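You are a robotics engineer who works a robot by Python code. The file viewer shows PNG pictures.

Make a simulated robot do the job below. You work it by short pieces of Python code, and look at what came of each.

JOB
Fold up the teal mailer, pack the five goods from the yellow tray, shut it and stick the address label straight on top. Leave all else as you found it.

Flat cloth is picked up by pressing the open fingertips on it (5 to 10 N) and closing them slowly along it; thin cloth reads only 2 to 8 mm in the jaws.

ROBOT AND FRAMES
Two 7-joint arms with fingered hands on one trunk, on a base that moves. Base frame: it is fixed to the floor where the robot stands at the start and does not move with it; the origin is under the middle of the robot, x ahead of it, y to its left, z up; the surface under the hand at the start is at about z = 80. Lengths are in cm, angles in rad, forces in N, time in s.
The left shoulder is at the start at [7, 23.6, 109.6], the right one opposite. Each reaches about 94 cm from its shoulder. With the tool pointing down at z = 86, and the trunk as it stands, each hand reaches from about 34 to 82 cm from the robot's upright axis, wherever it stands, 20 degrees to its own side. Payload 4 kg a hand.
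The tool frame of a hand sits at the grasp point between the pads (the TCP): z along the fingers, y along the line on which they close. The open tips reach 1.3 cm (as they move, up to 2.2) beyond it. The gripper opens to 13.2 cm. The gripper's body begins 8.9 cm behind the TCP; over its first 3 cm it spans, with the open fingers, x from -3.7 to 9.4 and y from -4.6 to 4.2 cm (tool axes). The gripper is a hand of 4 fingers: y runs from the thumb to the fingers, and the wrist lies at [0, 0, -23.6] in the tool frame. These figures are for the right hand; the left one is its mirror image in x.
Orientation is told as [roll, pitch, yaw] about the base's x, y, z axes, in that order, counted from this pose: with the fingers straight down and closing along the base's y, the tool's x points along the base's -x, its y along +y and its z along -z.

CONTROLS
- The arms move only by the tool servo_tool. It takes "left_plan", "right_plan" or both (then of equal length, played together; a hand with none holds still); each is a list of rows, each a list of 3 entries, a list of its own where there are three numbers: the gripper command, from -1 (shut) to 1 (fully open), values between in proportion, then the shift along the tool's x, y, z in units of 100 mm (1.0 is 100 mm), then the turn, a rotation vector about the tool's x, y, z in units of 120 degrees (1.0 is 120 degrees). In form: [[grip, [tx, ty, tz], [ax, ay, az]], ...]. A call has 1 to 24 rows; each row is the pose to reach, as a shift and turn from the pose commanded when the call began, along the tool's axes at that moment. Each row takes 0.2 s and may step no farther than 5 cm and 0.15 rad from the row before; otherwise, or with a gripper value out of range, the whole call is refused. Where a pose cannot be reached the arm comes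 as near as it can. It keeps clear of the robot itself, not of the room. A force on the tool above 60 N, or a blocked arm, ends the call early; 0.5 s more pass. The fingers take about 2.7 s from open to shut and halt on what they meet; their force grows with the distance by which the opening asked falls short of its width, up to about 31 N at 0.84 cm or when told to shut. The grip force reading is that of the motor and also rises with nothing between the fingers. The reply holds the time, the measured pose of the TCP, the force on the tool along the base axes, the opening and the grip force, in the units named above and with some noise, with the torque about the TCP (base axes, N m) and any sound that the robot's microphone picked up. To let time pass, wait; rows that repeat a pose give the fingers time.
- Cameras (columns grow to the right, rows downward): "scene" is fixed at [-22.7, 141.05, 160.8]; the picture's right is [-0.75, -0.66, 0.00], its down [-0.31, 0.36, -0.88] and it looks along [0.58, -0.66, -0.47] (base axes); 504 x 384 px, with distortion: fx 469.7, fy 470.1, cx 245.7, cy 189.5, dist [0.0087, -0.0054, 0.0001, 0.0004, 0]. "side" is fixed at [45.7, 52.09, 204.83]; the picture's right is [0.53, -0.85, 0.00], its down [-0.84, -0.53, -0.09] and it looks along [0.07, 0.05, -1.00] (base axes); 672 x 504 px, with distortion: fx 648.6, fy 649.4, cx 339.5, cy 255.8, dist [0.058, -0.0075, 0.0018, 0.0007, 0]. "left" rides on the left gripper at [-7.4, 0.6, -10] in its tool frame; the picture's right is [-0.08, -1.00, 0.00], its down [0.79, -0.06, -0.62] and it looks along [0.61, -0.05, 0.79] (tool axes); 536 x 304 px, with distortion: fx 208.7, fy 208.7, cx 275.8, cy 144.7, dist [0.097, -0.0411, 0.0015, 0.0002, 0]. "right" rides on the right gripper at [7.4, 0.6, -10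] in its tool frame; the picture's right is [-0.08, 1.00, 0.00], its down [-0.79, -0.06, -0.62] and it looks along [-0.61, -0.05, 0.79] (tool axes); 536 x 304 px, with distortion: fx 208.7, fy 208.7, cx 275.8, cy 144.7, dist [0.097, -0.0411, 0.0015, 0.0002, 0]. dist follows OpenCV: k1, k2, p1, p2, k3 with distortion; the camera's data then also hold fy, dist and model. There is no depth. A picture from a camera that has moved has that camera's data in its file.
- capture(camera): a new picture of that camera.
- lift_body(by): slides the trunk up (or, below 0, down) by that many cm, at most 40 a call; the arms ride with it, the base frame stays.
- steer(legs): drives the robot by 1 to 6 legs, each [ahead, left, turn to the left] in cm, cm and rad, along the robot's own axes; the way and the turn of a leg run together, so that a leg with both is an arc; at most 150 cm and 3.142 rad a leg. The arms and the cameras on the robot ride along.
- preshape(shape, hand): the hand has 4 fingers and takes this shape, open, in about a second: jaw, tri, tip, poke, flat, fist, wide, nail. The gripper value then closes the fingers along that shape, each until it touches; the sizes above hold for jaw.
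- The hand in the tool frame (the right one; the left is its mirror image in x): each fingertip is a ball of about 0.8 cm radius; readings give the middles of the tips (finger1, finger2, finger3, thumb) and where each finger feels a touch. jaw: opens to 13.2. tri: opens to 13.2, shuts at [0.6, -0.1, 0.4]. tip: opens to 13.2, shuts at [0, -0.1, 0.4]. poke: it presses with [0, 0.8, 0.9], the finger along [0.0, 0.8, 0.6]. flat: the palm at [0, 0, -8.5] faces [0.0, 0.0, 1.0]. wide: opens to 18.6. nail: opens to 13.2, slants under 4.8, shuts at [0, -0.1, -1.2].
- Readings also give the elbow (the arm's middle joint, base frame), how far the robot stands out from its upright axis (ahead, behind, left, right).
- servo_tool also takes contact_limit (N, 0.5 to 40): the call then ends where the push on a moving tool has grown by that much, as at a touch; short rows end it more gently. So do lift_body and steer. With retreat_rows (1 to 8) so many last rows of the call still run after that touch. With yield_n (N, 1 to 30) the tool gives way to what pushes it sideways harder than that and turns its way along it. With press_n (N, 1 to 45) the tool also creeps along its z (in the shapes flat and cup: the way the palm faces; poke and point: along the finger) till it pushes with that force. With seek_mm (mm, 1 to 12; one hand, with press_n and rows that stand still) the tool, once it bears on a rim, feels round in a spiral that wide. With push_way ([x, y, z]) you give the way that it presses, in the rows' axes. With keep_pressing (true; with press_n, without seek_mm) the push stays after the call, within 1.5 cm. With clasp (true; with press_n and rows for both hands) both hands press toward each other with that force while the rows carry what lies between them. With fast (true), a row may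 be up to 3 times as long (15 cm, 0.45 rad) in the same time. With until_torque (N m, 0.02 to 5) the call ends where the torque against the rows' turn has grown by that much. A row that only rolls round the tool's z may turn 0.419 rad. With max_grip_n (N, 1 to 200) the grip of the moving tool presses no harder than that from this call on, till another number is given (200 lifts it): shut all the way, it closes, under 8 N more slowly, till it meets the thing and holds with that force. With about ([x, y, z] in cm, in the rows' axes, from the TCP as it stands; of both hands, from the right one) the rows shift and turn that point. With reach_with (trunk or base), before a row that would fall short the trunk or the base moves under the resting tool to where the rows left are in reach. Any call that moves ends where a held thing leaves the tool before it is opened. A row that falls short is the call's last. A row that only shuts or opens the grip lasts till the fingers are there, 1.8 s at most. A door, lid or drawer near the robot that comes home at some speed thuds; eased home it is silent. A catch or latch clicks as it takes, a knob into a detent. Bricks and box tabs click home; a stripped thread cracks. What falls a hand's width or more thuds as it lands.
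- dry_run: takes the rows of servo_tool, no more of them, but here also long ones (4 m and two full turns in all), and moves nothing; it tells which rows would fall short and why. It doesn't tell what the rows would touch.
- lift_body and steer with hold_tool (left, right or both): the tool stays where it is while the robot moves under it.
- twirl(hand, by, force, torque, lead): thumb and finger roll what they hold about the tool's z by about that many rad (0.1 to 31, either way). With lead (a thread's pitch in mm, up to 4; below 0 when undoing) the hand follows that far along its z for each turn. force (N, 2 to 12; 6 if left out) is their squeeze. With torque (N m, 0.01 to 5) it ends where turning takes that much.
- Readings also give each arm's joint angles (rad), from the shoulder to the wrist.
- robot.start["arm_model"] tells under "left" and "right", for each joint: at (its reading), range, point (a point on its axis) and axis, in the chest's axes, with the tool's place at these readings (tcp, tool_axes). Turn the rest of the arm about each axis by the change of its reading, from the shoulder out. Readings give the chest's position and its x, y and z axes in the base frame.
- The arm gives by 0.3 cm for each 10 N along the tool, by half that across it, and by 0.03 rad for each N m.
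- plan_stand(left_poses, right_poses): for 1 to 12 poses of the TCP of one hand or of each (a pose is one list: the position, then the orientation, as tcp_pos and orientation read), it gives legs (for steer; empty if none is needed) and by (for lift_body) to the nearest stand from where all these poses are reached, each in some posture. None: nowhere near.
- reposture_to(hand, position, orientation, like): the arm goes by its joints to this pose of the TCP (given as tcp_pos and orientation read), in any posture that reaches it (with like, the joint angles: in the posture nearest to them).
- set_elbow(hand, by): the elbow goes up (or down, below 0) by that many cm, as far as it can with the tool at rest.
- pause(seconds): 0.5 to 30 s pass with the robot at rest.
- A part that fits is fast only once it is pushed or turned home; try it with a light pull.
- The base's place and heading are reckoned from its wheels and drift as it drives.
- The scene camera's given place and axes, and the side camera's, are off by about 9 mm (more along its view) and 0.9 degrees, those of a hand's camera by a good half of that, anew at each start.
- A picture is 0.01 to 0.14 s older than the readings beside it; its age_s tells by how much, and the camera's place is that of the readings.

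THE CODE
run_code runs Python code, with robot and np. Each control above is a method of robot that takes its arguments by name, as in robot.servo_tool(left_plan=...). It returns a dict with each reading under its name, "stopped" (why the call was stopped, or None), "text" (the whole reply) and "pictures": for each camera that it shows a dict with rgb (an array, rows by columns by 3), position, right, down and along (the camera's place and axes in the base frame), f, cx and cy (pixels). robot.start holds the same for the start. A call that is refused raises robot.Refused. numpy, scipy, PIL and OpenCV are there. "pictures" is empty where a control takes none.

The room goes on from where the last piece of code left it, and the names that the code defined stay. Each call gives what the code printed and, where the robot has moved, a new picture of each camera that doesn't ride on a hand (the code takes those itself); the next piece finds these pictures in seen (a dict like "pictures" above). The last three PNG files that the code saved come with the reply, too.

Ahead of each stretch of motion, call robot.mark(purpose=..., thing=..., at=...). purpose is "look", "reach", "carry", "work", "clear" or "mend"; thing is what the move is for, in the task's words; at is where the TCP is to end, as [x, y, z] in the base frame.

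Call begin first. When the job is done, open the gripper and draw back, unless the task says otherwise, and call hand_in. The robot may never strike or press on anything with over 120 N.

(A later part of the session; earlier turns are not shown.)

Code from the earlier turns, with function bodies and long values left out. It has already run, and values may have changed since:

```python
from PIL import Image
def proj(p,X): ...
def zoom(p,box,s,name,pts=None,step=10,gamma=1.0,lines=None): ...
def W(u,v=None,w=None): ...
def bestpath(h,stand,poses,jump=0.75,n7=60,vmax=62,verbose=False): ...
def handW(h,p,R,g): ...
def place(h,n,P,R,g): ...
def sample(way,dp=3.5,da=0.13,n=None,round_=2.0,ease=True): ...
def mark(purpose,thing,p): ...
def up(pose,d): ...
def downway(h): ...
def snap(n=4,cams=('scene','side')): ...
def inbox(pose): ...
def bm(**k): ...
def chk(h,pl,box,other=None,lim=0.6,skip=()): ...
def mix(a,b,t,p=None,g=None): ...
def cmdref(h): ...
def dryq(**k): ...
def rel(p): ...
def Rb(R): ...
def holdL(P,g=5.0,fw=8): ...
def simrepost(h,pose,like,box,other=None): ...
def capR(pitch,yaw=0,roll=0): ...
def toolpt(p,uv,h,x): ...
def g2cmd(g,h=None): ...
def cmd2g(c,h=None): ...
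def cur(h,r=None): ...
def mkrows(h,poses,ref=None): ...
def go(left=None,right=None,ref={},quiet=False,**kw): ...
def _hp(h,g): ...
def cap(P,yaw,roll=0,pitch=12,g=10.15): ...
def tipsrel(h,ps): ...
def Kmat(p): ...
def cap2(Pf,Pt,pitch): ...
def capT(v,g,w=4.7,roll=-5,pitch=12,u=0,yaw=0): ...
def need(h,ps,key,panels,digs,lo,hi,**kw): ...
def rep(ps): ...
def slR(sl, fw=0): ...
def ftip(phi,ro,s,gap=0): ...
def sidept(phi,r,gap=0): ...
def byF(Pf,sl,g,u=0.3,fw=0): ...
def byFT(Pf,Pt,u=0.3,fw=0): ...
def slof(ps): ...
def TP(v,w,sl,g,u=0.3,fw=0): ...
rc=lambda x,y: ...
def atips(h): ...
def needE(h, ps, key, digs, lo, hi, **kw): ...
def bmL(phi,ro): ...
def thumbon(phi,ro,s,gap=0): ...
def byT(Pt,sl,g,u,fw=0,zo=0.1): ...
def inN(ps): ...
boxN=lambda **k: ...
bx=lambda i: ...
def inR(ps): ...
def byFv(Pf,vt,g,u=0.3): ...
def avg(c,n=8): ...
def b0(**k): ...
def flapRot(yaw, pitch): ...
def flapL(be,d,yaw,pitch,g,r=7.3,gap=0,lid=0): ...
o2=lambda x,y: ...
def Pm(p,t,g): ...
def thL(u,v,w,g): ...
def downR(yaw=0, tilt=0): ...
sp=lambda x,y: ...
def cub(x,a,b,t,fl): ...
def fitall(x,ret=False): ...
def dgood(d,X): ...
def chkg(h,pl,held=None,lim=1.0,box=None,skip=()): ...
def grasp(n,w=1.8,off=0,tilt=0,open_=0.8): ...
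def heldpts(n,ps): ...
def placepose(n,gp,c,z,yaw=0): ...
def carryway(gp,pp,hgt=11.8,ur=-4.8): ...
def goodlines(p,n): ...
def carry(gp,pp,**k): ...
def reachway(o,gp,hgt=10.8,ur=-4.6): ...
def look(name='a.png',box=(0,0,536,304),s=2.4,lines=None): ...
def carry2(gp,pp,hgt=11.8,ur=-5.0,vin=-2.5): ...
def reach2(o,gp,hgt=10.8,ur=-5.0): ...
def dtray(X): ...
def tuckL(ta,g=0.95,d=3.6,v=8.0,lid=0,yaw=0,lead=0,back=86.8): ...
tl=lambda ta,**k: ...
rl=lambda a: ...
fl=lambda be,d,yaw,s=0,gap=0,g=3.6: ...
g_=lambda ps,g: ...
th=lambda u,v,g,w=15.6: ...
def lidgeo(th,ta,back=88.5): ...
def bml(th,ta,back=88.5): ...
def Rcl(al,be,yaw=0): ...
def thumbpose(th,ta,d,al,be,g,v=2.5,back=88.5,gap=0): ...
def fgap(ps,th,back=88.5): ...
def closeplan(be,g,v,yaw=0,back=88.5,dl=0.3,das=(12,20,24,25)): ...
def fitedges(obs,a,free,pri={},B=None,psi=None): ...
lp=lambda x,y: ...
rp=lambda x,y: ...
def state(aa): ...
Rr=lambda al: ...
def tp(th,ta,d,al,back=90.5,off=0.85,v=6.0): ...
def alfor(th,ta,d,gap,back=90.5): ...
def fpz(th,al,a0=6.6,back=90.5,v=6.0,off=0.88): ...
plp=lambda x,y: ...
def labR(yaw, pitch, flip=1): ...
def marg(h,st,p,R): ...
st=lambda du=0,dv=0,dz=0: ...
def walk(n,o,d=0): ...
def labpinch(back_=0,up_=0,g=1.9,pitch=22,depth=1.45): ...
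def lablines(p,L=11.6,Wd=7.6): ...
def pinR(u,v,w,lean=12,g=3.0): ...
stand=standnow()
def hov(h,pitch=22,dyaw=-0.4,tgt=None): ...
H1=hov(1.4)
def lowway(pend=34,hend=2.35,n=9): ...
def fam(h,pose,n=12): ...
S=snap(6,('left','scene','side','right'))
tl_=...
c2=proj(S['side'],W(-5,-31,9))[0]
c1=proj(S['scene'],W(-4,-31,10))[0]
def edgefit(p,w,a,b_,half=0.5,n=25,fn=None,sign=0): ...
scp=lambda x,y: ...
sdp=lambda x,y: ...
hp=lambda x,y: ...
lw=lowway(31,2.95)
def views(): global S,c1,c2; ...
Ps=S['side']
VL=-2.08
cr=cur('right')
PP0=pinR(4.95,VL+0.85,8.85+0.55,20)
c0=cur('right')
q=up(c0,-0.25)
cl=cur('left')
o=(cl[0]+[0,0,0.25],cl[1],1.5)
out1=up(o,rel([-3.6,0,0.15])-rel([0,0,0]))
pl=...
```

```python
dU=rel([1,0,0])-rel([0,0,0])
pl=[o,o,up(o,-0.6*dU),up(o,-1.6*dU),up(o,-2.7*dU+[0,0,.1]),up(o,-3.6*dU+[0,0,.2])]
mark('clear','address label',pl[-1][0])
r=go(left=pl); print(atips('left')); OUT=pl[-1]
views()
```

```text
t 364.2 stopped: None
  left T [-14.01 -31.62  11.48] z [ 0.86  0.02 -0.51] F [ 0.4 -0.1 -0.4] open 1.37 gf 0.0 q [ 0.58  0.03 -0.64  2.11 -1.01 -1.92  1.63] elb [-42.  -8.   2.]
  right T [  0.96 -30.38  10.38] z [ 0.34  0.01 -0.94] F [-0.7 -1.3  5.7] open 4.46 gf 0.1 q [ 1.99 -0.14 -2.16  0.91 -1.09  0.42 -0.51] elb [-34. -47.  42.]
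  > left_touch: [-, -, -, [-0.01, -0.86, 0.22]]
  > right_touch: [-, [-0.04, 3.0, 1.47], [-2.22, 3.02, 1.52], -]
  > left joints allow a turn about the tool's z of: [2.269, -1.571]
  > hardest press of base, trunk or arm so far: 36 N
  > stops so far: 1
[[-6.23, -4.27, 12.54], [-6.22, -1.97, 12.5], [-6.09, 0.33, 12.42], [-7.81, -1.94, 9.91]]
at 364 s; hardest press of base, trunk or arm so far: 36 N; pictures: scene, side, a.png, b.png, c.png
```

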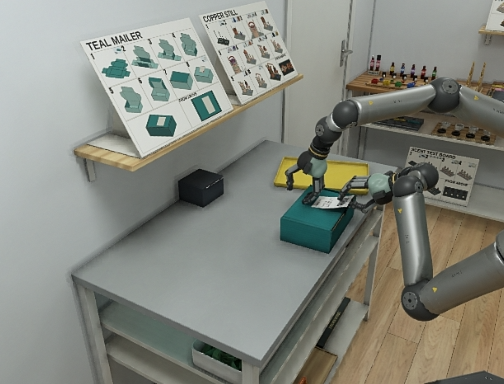

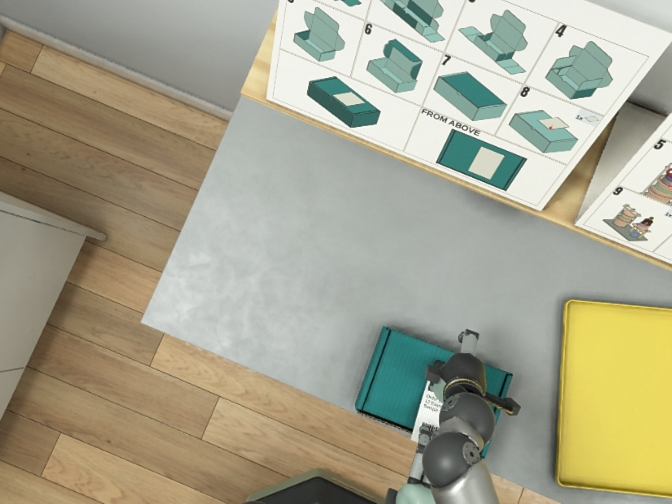

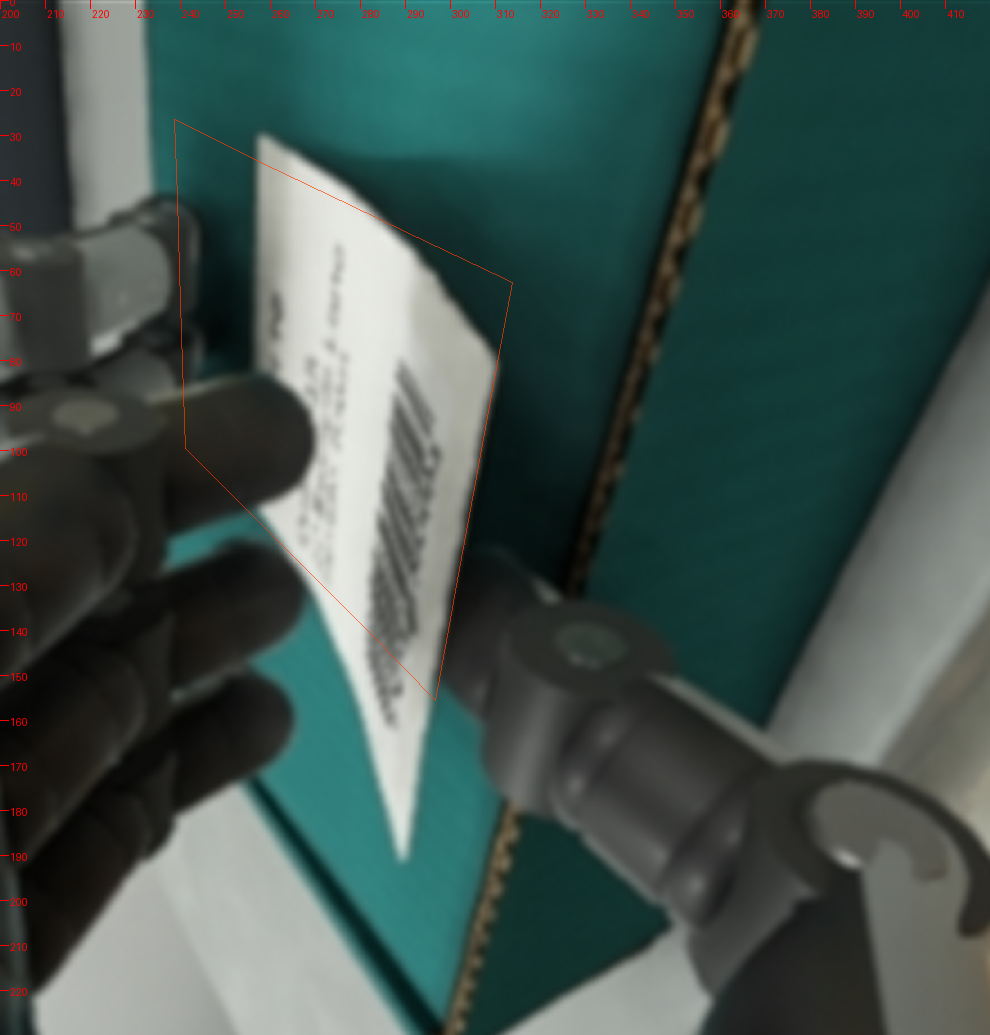

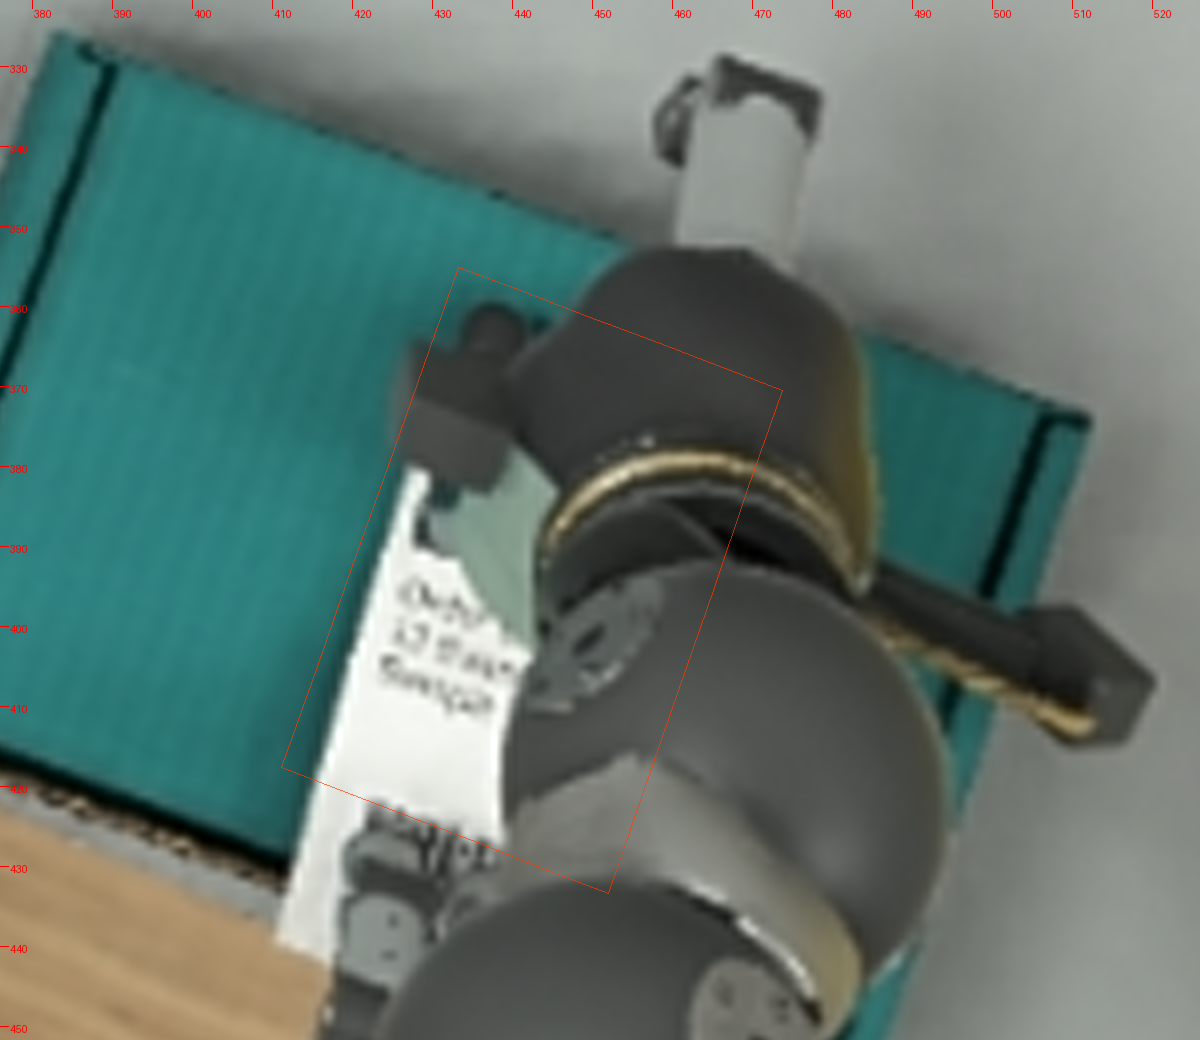

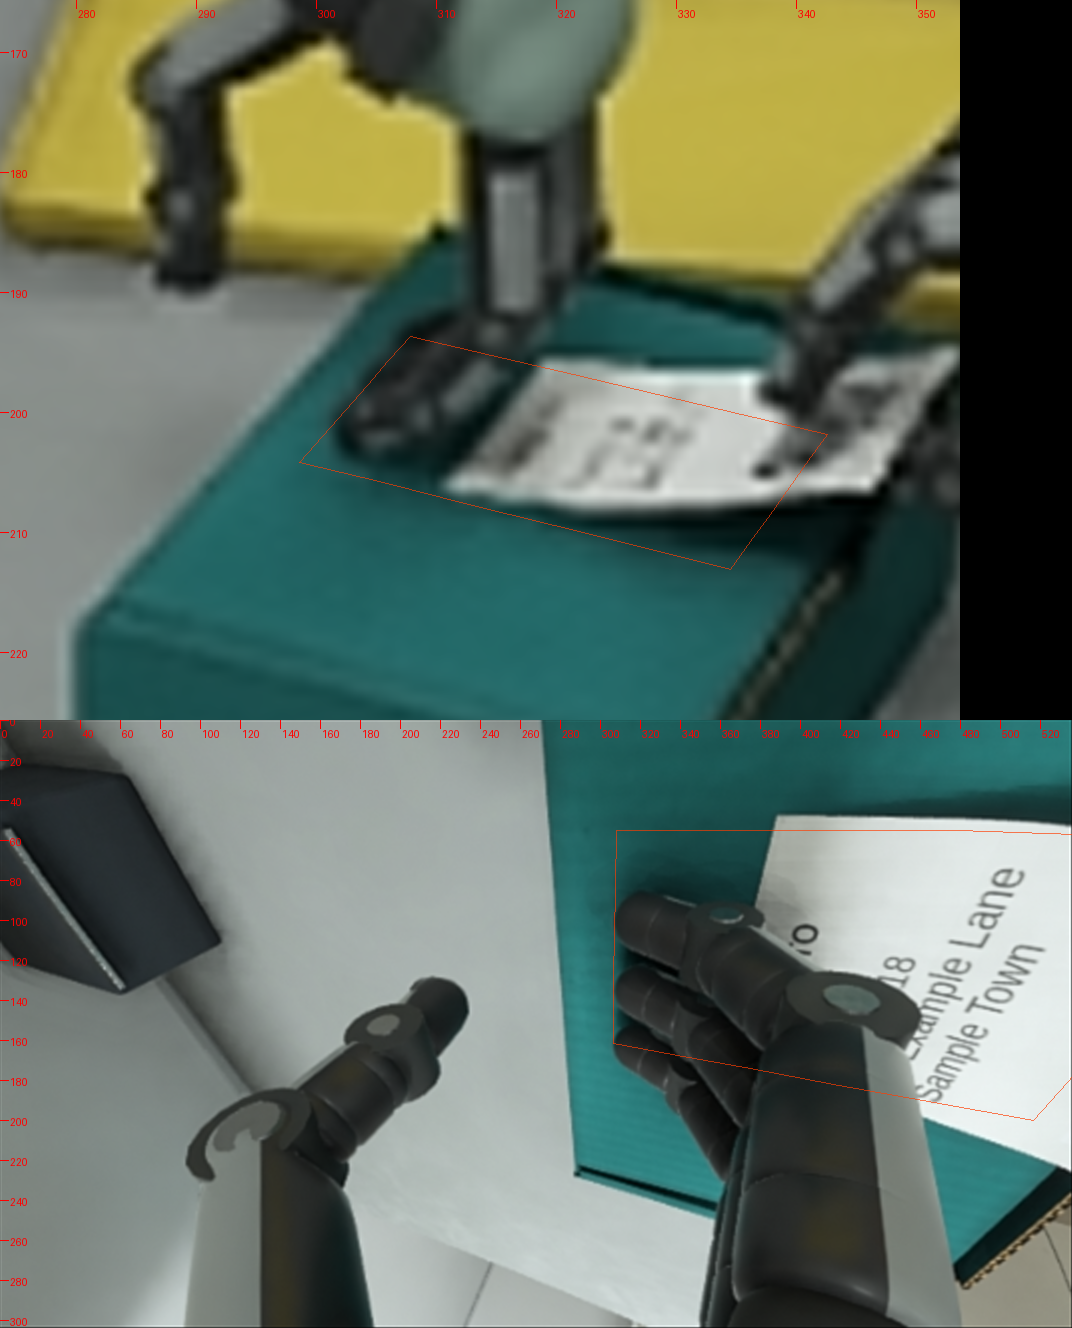

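```python
print(edgefit(S['right'],8.05,(2.3,-5.4),(2.3,-3.9),half=.8))
cl=cur('left'); cr=cur('right')
plL=[up(cl,s*dU+[0,0,-.05*s]) for s in (0.1,0.5,1.2,2.0,2.7,3.2,3.5)]
RH2=pinR(4.2,VL,11.6,20)
plR=[up(cr,0.9),up(cr,1.8)]+[mix(up(cr,1.8),RH2,t) for t in (.3,.6,.85,1,1)]
mark('mend','address label',plL[-1][0])
r=go(left=plL,right=plR,ref={'right':cmdref('right')}); print(atips('left'),atips('right'))
views()
```

```text
(array([ 2.37, -4.65]), 0.19, 0.004)
t 366.0 stopped: None
  left T [-10.53 -31.38  11.22] z [ 0.86  0.02 -0.51] F [ 1.  -0.1  0.9] open 1.37 gf 0.1 q [ 0.66  0.07 -0.64  2.02 -1.01 -1.83  1.66] elb [-40.  -7.   3.]
  right T [  0.18 -31.33  13.14] z [ 0.34  0.01 -0.94] F [0.  0.2 0.5] open 4.51 gf 0.1 q [ 2.05 -0.1  -2.13  0.97 -1.13  0.42 -0.51] elb [-34. -49.  44.]
  > left_touch: [-, -, -, [0.09, -0.82, 0.25]]
  > left joints allow a turn about the tool's z of: [4.712, -2.443]
  > right joints allow a turn about the tool's z of: [3.84, -2.793]
  > hardest press of base, trunk or arm so far: 36 N
  > stops so far: 1
[[-2.74, -4.15, 12.28], [-2.73, -1.85, 12.24], [-2.6, 0.45, 12.16], [-4.45, -1.81, 9.59]] [[4.21, -4.46, 11.73], [4.19, -2.14, 11.7], [4.16, 0.07, 11.65], [9.9, -2.13, 14.01]]
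at 366 s; hardest press of base, trunk or arm so far: 36 N; pictures: scene, side, a.png, b.png, c.png
```

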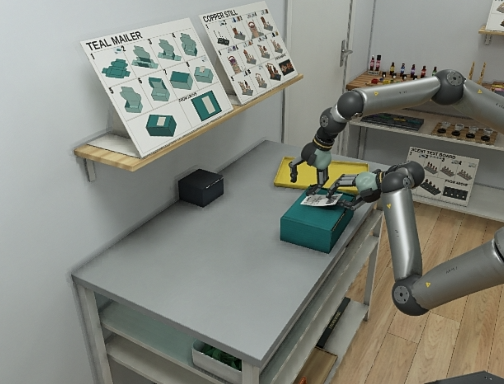

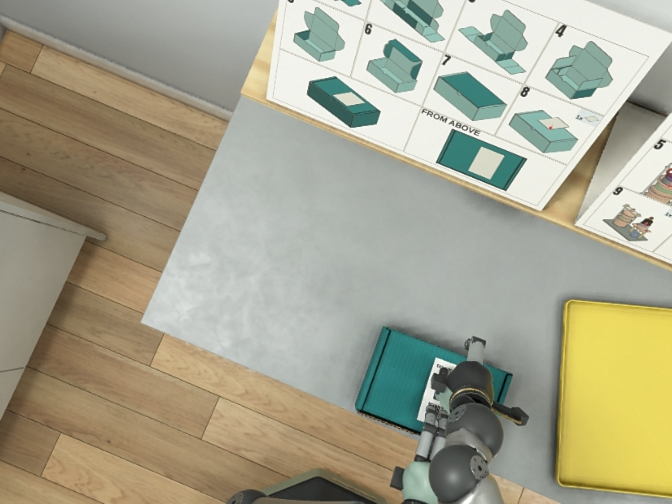

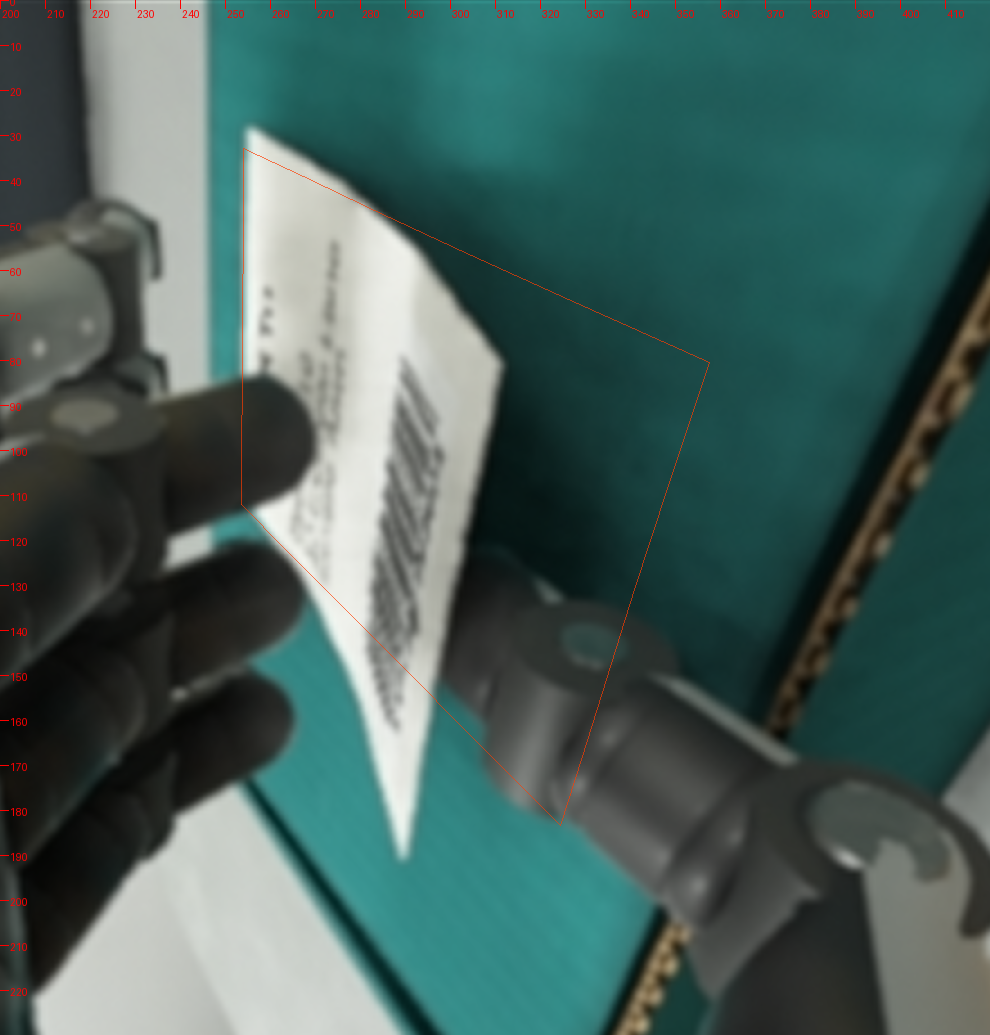

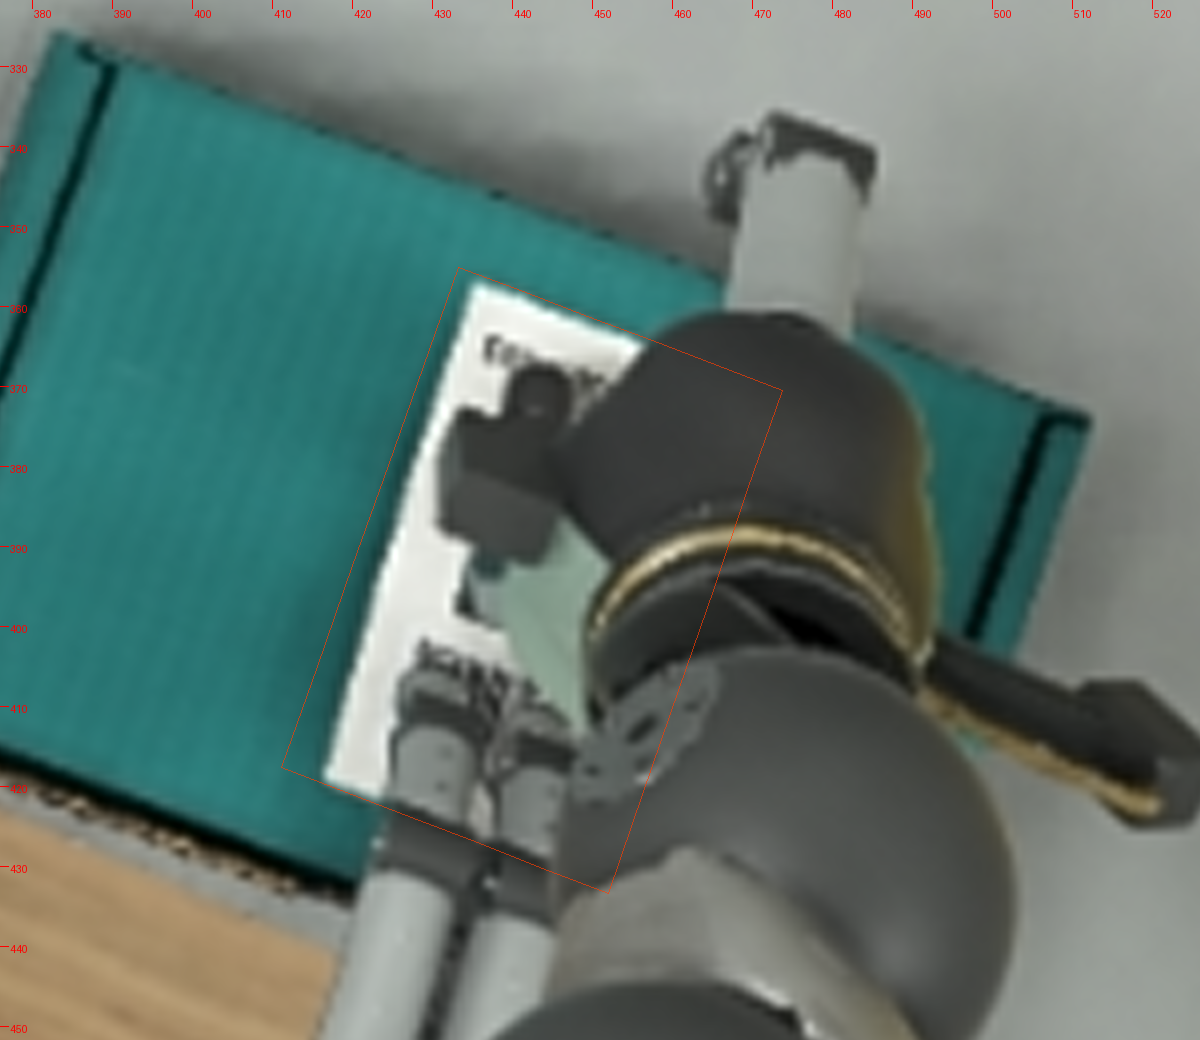

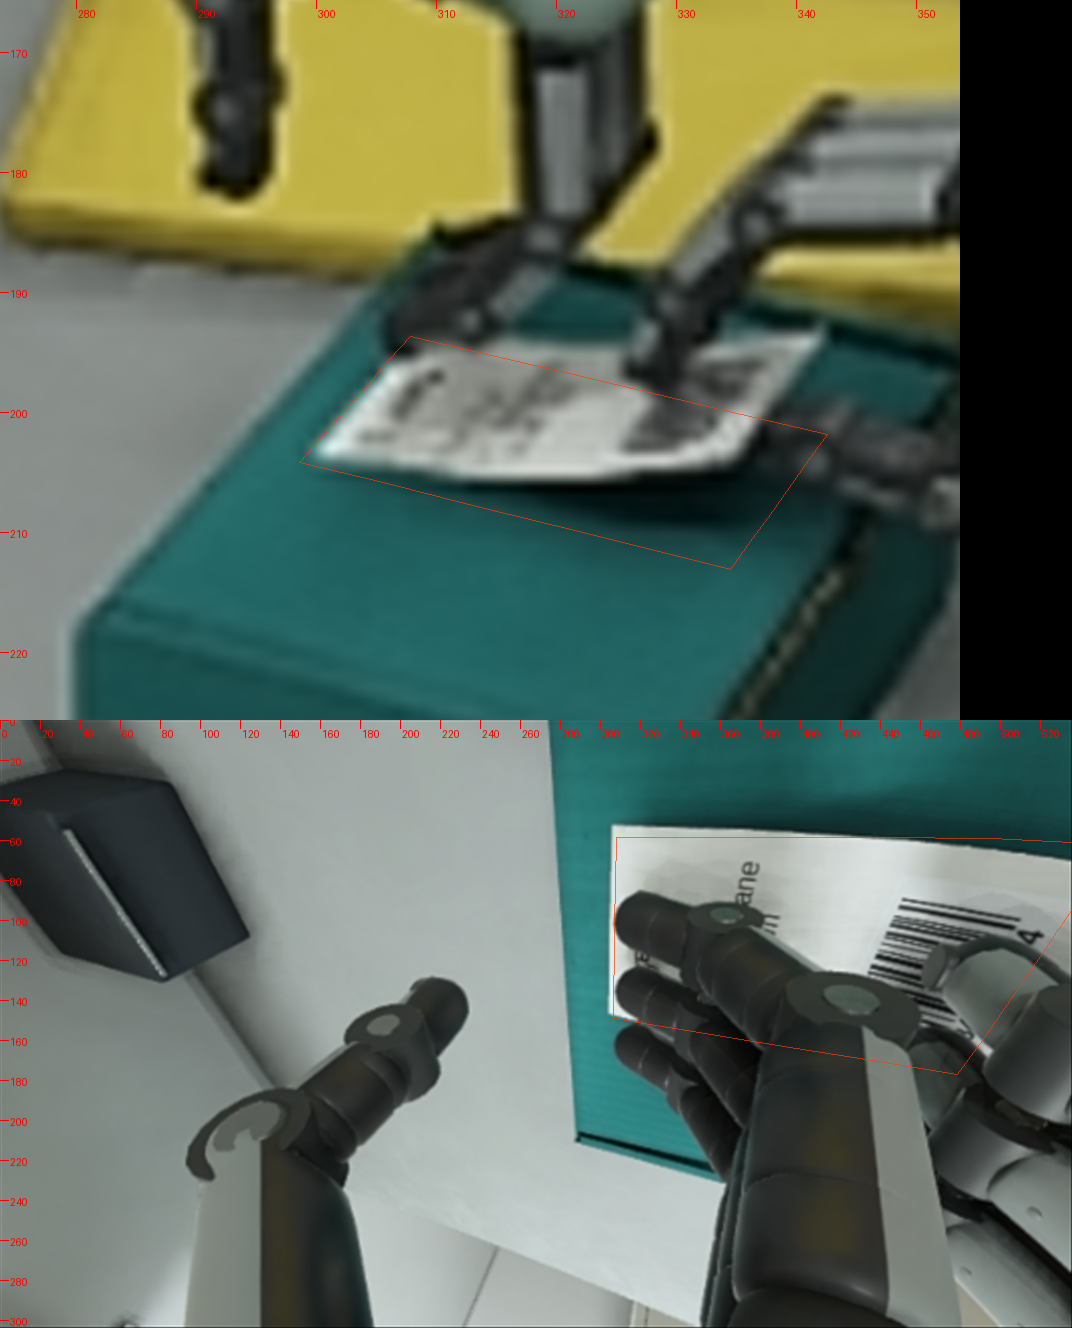

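```python
import inspect
print(atips('left')); print(atips('right'))
views()
```

```text
[[-2.74, -4.15, 12.28], [-2.73, -1.85, 12.24], [-2.6, 0.45, 12.16], [-4.45, -1.81, 9.59]]
[[4.21, -4.46, 11.73], [4.19, -2.14, 11.7], [4.16, 0.07, 11.65], [9.9, -2.13, 14.01]]
at 366 s; hardest press of base, trunk or arm so far: 36 N; pictures: a.png, b.png, c.png
```

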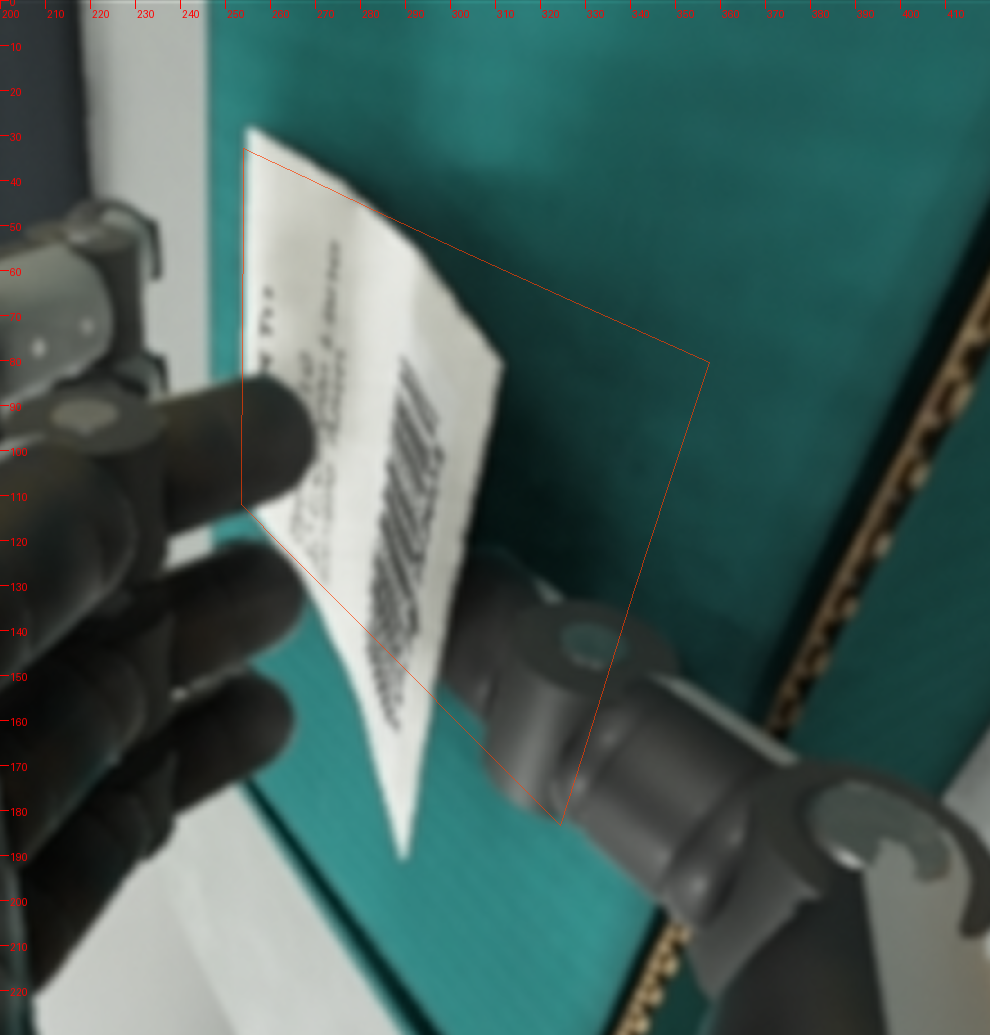

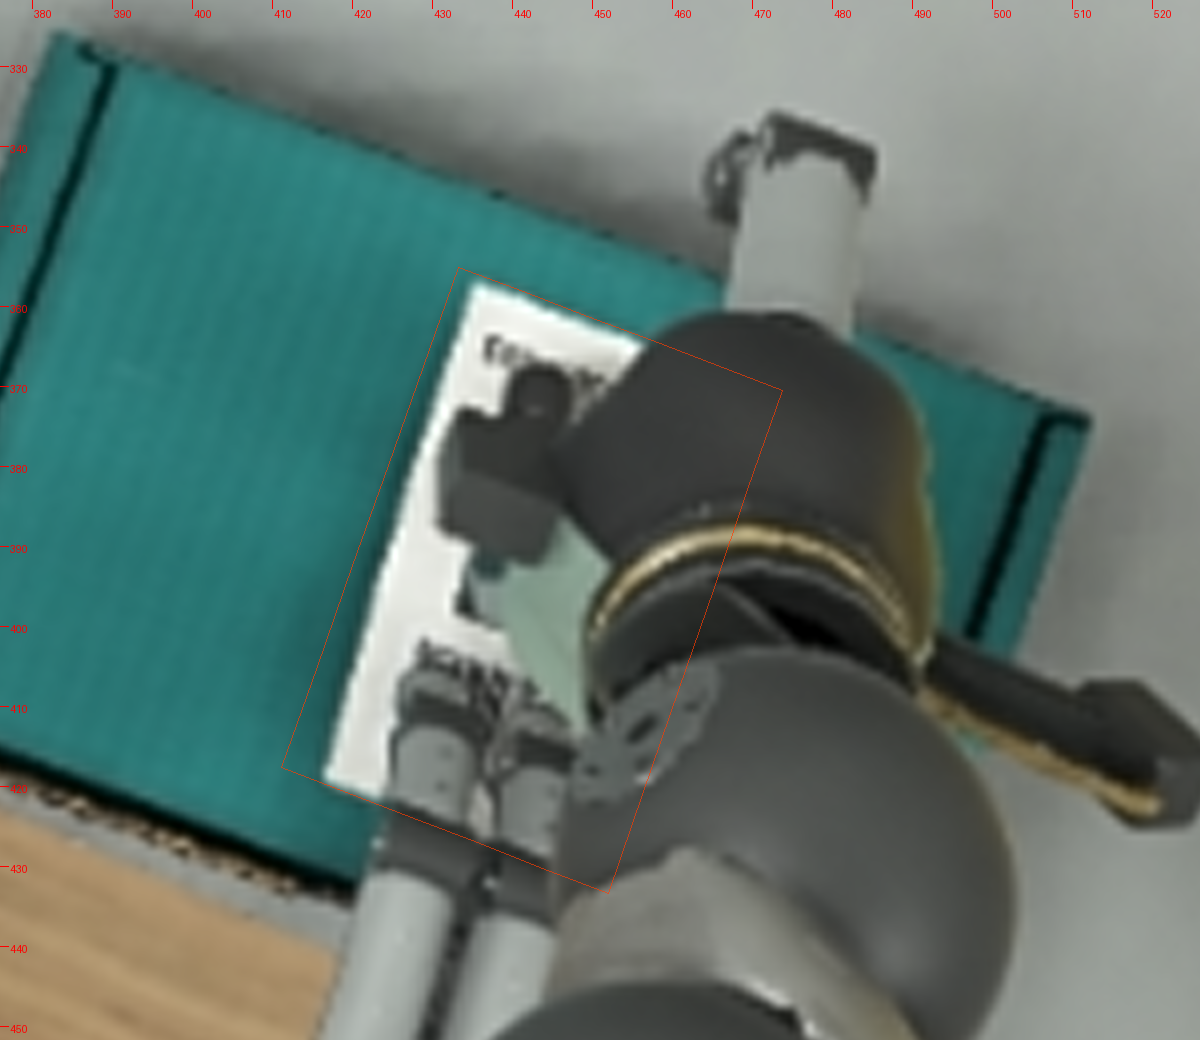

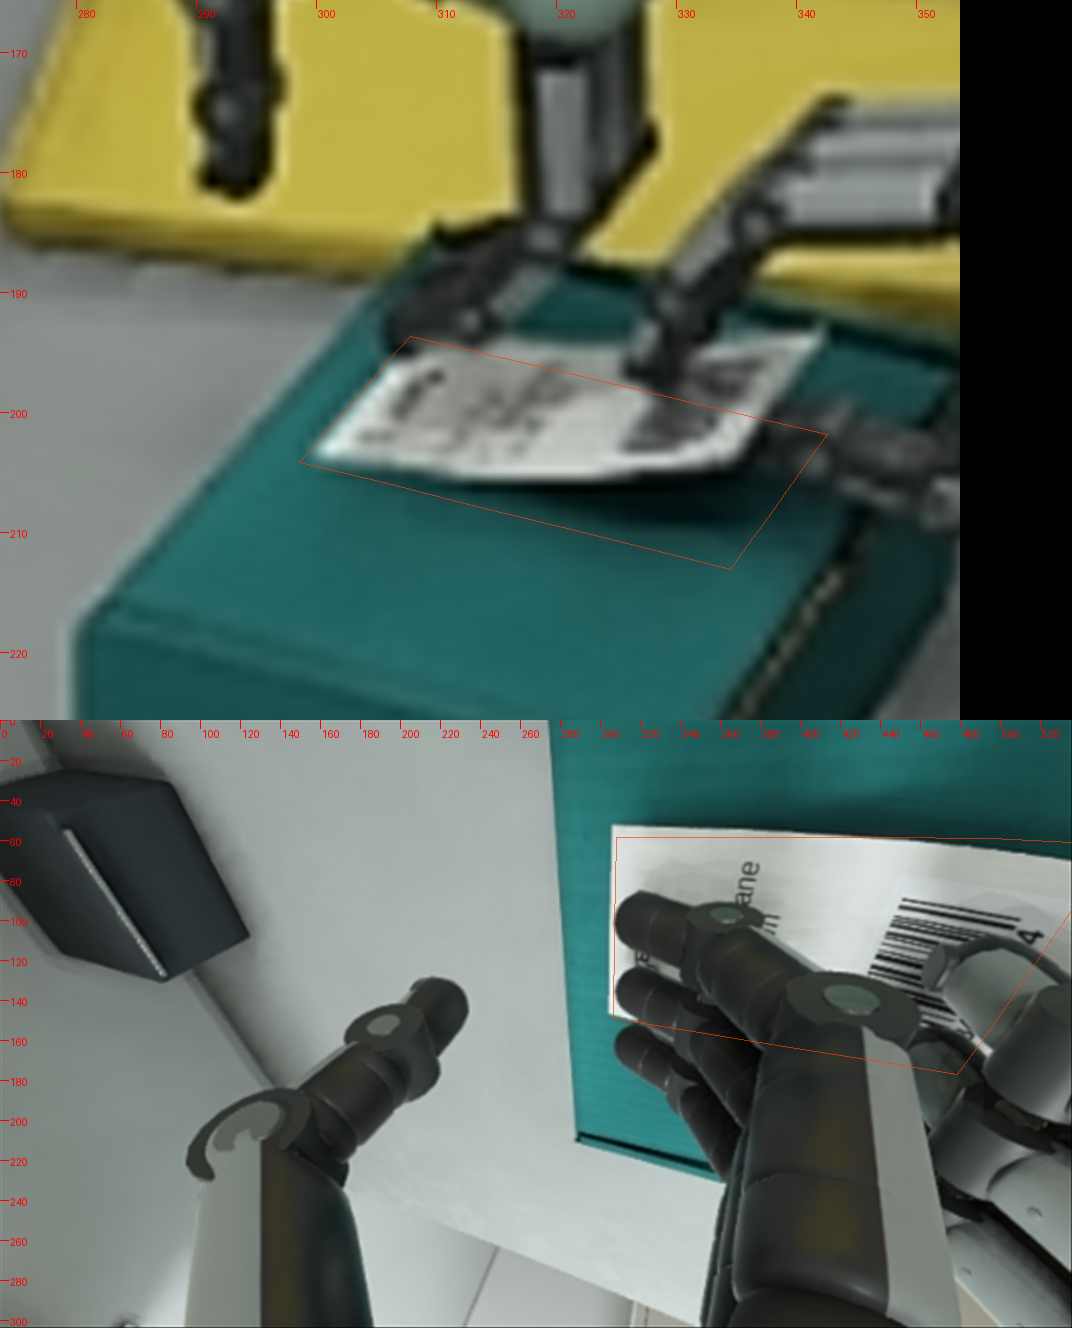

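```python
oL=handW('left',*cur('left'))
for u in (4.2,3.8,3.4,3.0):
    chk('right',[pinR(u,VL,8.9,20)],bm(),other=oL,lim=2.5,skip=[('f','lid'),('f','')] if False else ())
```

```text
right 1 rows; near: [(0.1, 0, 'fcT', 'lid'), (0.1, 0, 'fmT', 'lid'), (0.1, 0, 'foT', 'lid'), (0.5, 0, 'fc', 'lid'), (0.5, 0, 'fm', 'lid'), (0.5, 0, 'fo', 'lid'), (1.3, 0, 'fo', 'other.foT'), (1.4, 0, 'fc', 'other.fcT'), (1.4, 0, 'fm', 'other.fmT'), (1.4, 0, 'fo', 'other.fo')]
right 1 rows; near: [(0.1, 0, 'fcT', 'lid'), (0.1, 0, 'fmT', 'lid'), (0.1, 0, 'foT', 'lid'), (0.5, 0, 'fc', 'lid'), (0.5, 0, 'fm', 'lid'), (0.5, 0, 'fo', 'lid'), (1.0, 0, 'fc', 'other.fcT'), (1.0, 0, 'fm', 'other.fmT'), (1.0, 0, 'fo', 'other.fo'), (1.0, 0, 'fo', 'other.foT')]
right 1 rows; near: [(0.1, 0, 'fcT', 'lid'), (0.1, 0, 'fmT', 'lid'), (0.1, 0, 'foT', 'lid'), (0.6, 0, 'fc', 'lid'), (0.6, 0, 'fc', 'other.fcT'), (0.6, 0, 'fm', 'lid'), (0.6, 0, 'fm', 'other.fmT'), (0.6, 0, 'fo', 'lid'), (0.6, 0, 'fo', 'other.fo'), (0.6, 0, 'fo', 'other.foT')]
right 1 rows; near: [(0.1, 0, 'fcT', 'lid'), (0.1, 0, 'fmT', 'lid'), (0.1, 0, 'foT', 'lid'), (0.2, 0, 'fc', 'other.fcT'), (0.2, 0, 'fm', 'other.fmT'), (0.2, 0, 'fo', 'other.fo'), (0.2, 0, 'fo', 'other.foT'), (0.3, 0, 'fc', 'other.fc'), (0.3, 0, 'fm', 'other.fm'), (0.6, 0, 'fc', 'lid')]
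at 366 s; hardest press of base, trunk or arm so far: 36 N; pictures: none, as the robot has not moved
```

```python
q=pinR(4.0,VL,9.1,20)
mark('work','address label',q[0])
pl=sample([cur('right'),q],dp=1.5,n=3)
r=go(right=pl,quiet=True)
r=go(right=[q]*5,press_n=14,push_way=downway('right'),keep_pressing=True)
print(atips('right'),atips('left'))
views()
```

```text
t 368.6 stopped: None
  left T [-10.54 -31.42  11.23] z [ 0.86  0.02 -0.51] F [ 1.1  0.3 -0.1] open 1.46 gf 0.1 q [ 0.66  0.07 -0.64  2.01 -1.02 -1.82  1.67] elb [-40.  -7.   4.]
  right T [ -0.15 -31.33  10.32] z [ 0.34  0.01 -0.94] F [-1.7 -0.7 15.5] open 4.32 gf 0.2 q [ 2.   -0.08 -2.12  1.   -1.1   0.37 -0.49] elb [-34. -50.  42.]
  > left_mean force: [1.47, 0.75, -0.71]
  > left_touch: [-, -, -, [-0.01, -0.87, 0.12]]
  > right_mean force: [-2.51, -1.64, 13.43]
  > right_touch: [[2.41, 2.8, 1.4], [0.2, 2.84, 1.41], [-2.14, 2.74, 1.41], -]
  > right joints allow a turn about the tool's z of: [3.84, -2.793]
  > hardest press of base, trunk or arm so far: 36 N
  > stops so far: 1
[[4.03, -4.4, 8.93], [3.94, -2.18, 8.91], [3.91, 0.14, 8.93], [9.58, -2.14, 11.17]] [[-2.76, -4.19, 12.29], [-2.75, -1.89, 12.25], [-2.61, 0.41, 12.17], [-4.5, -1.88, 9.63]]
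at 369 s; hardest press of base, trunk or arm so far: 36 N; pictures: scene, side, a.png, b.png, c.png
```

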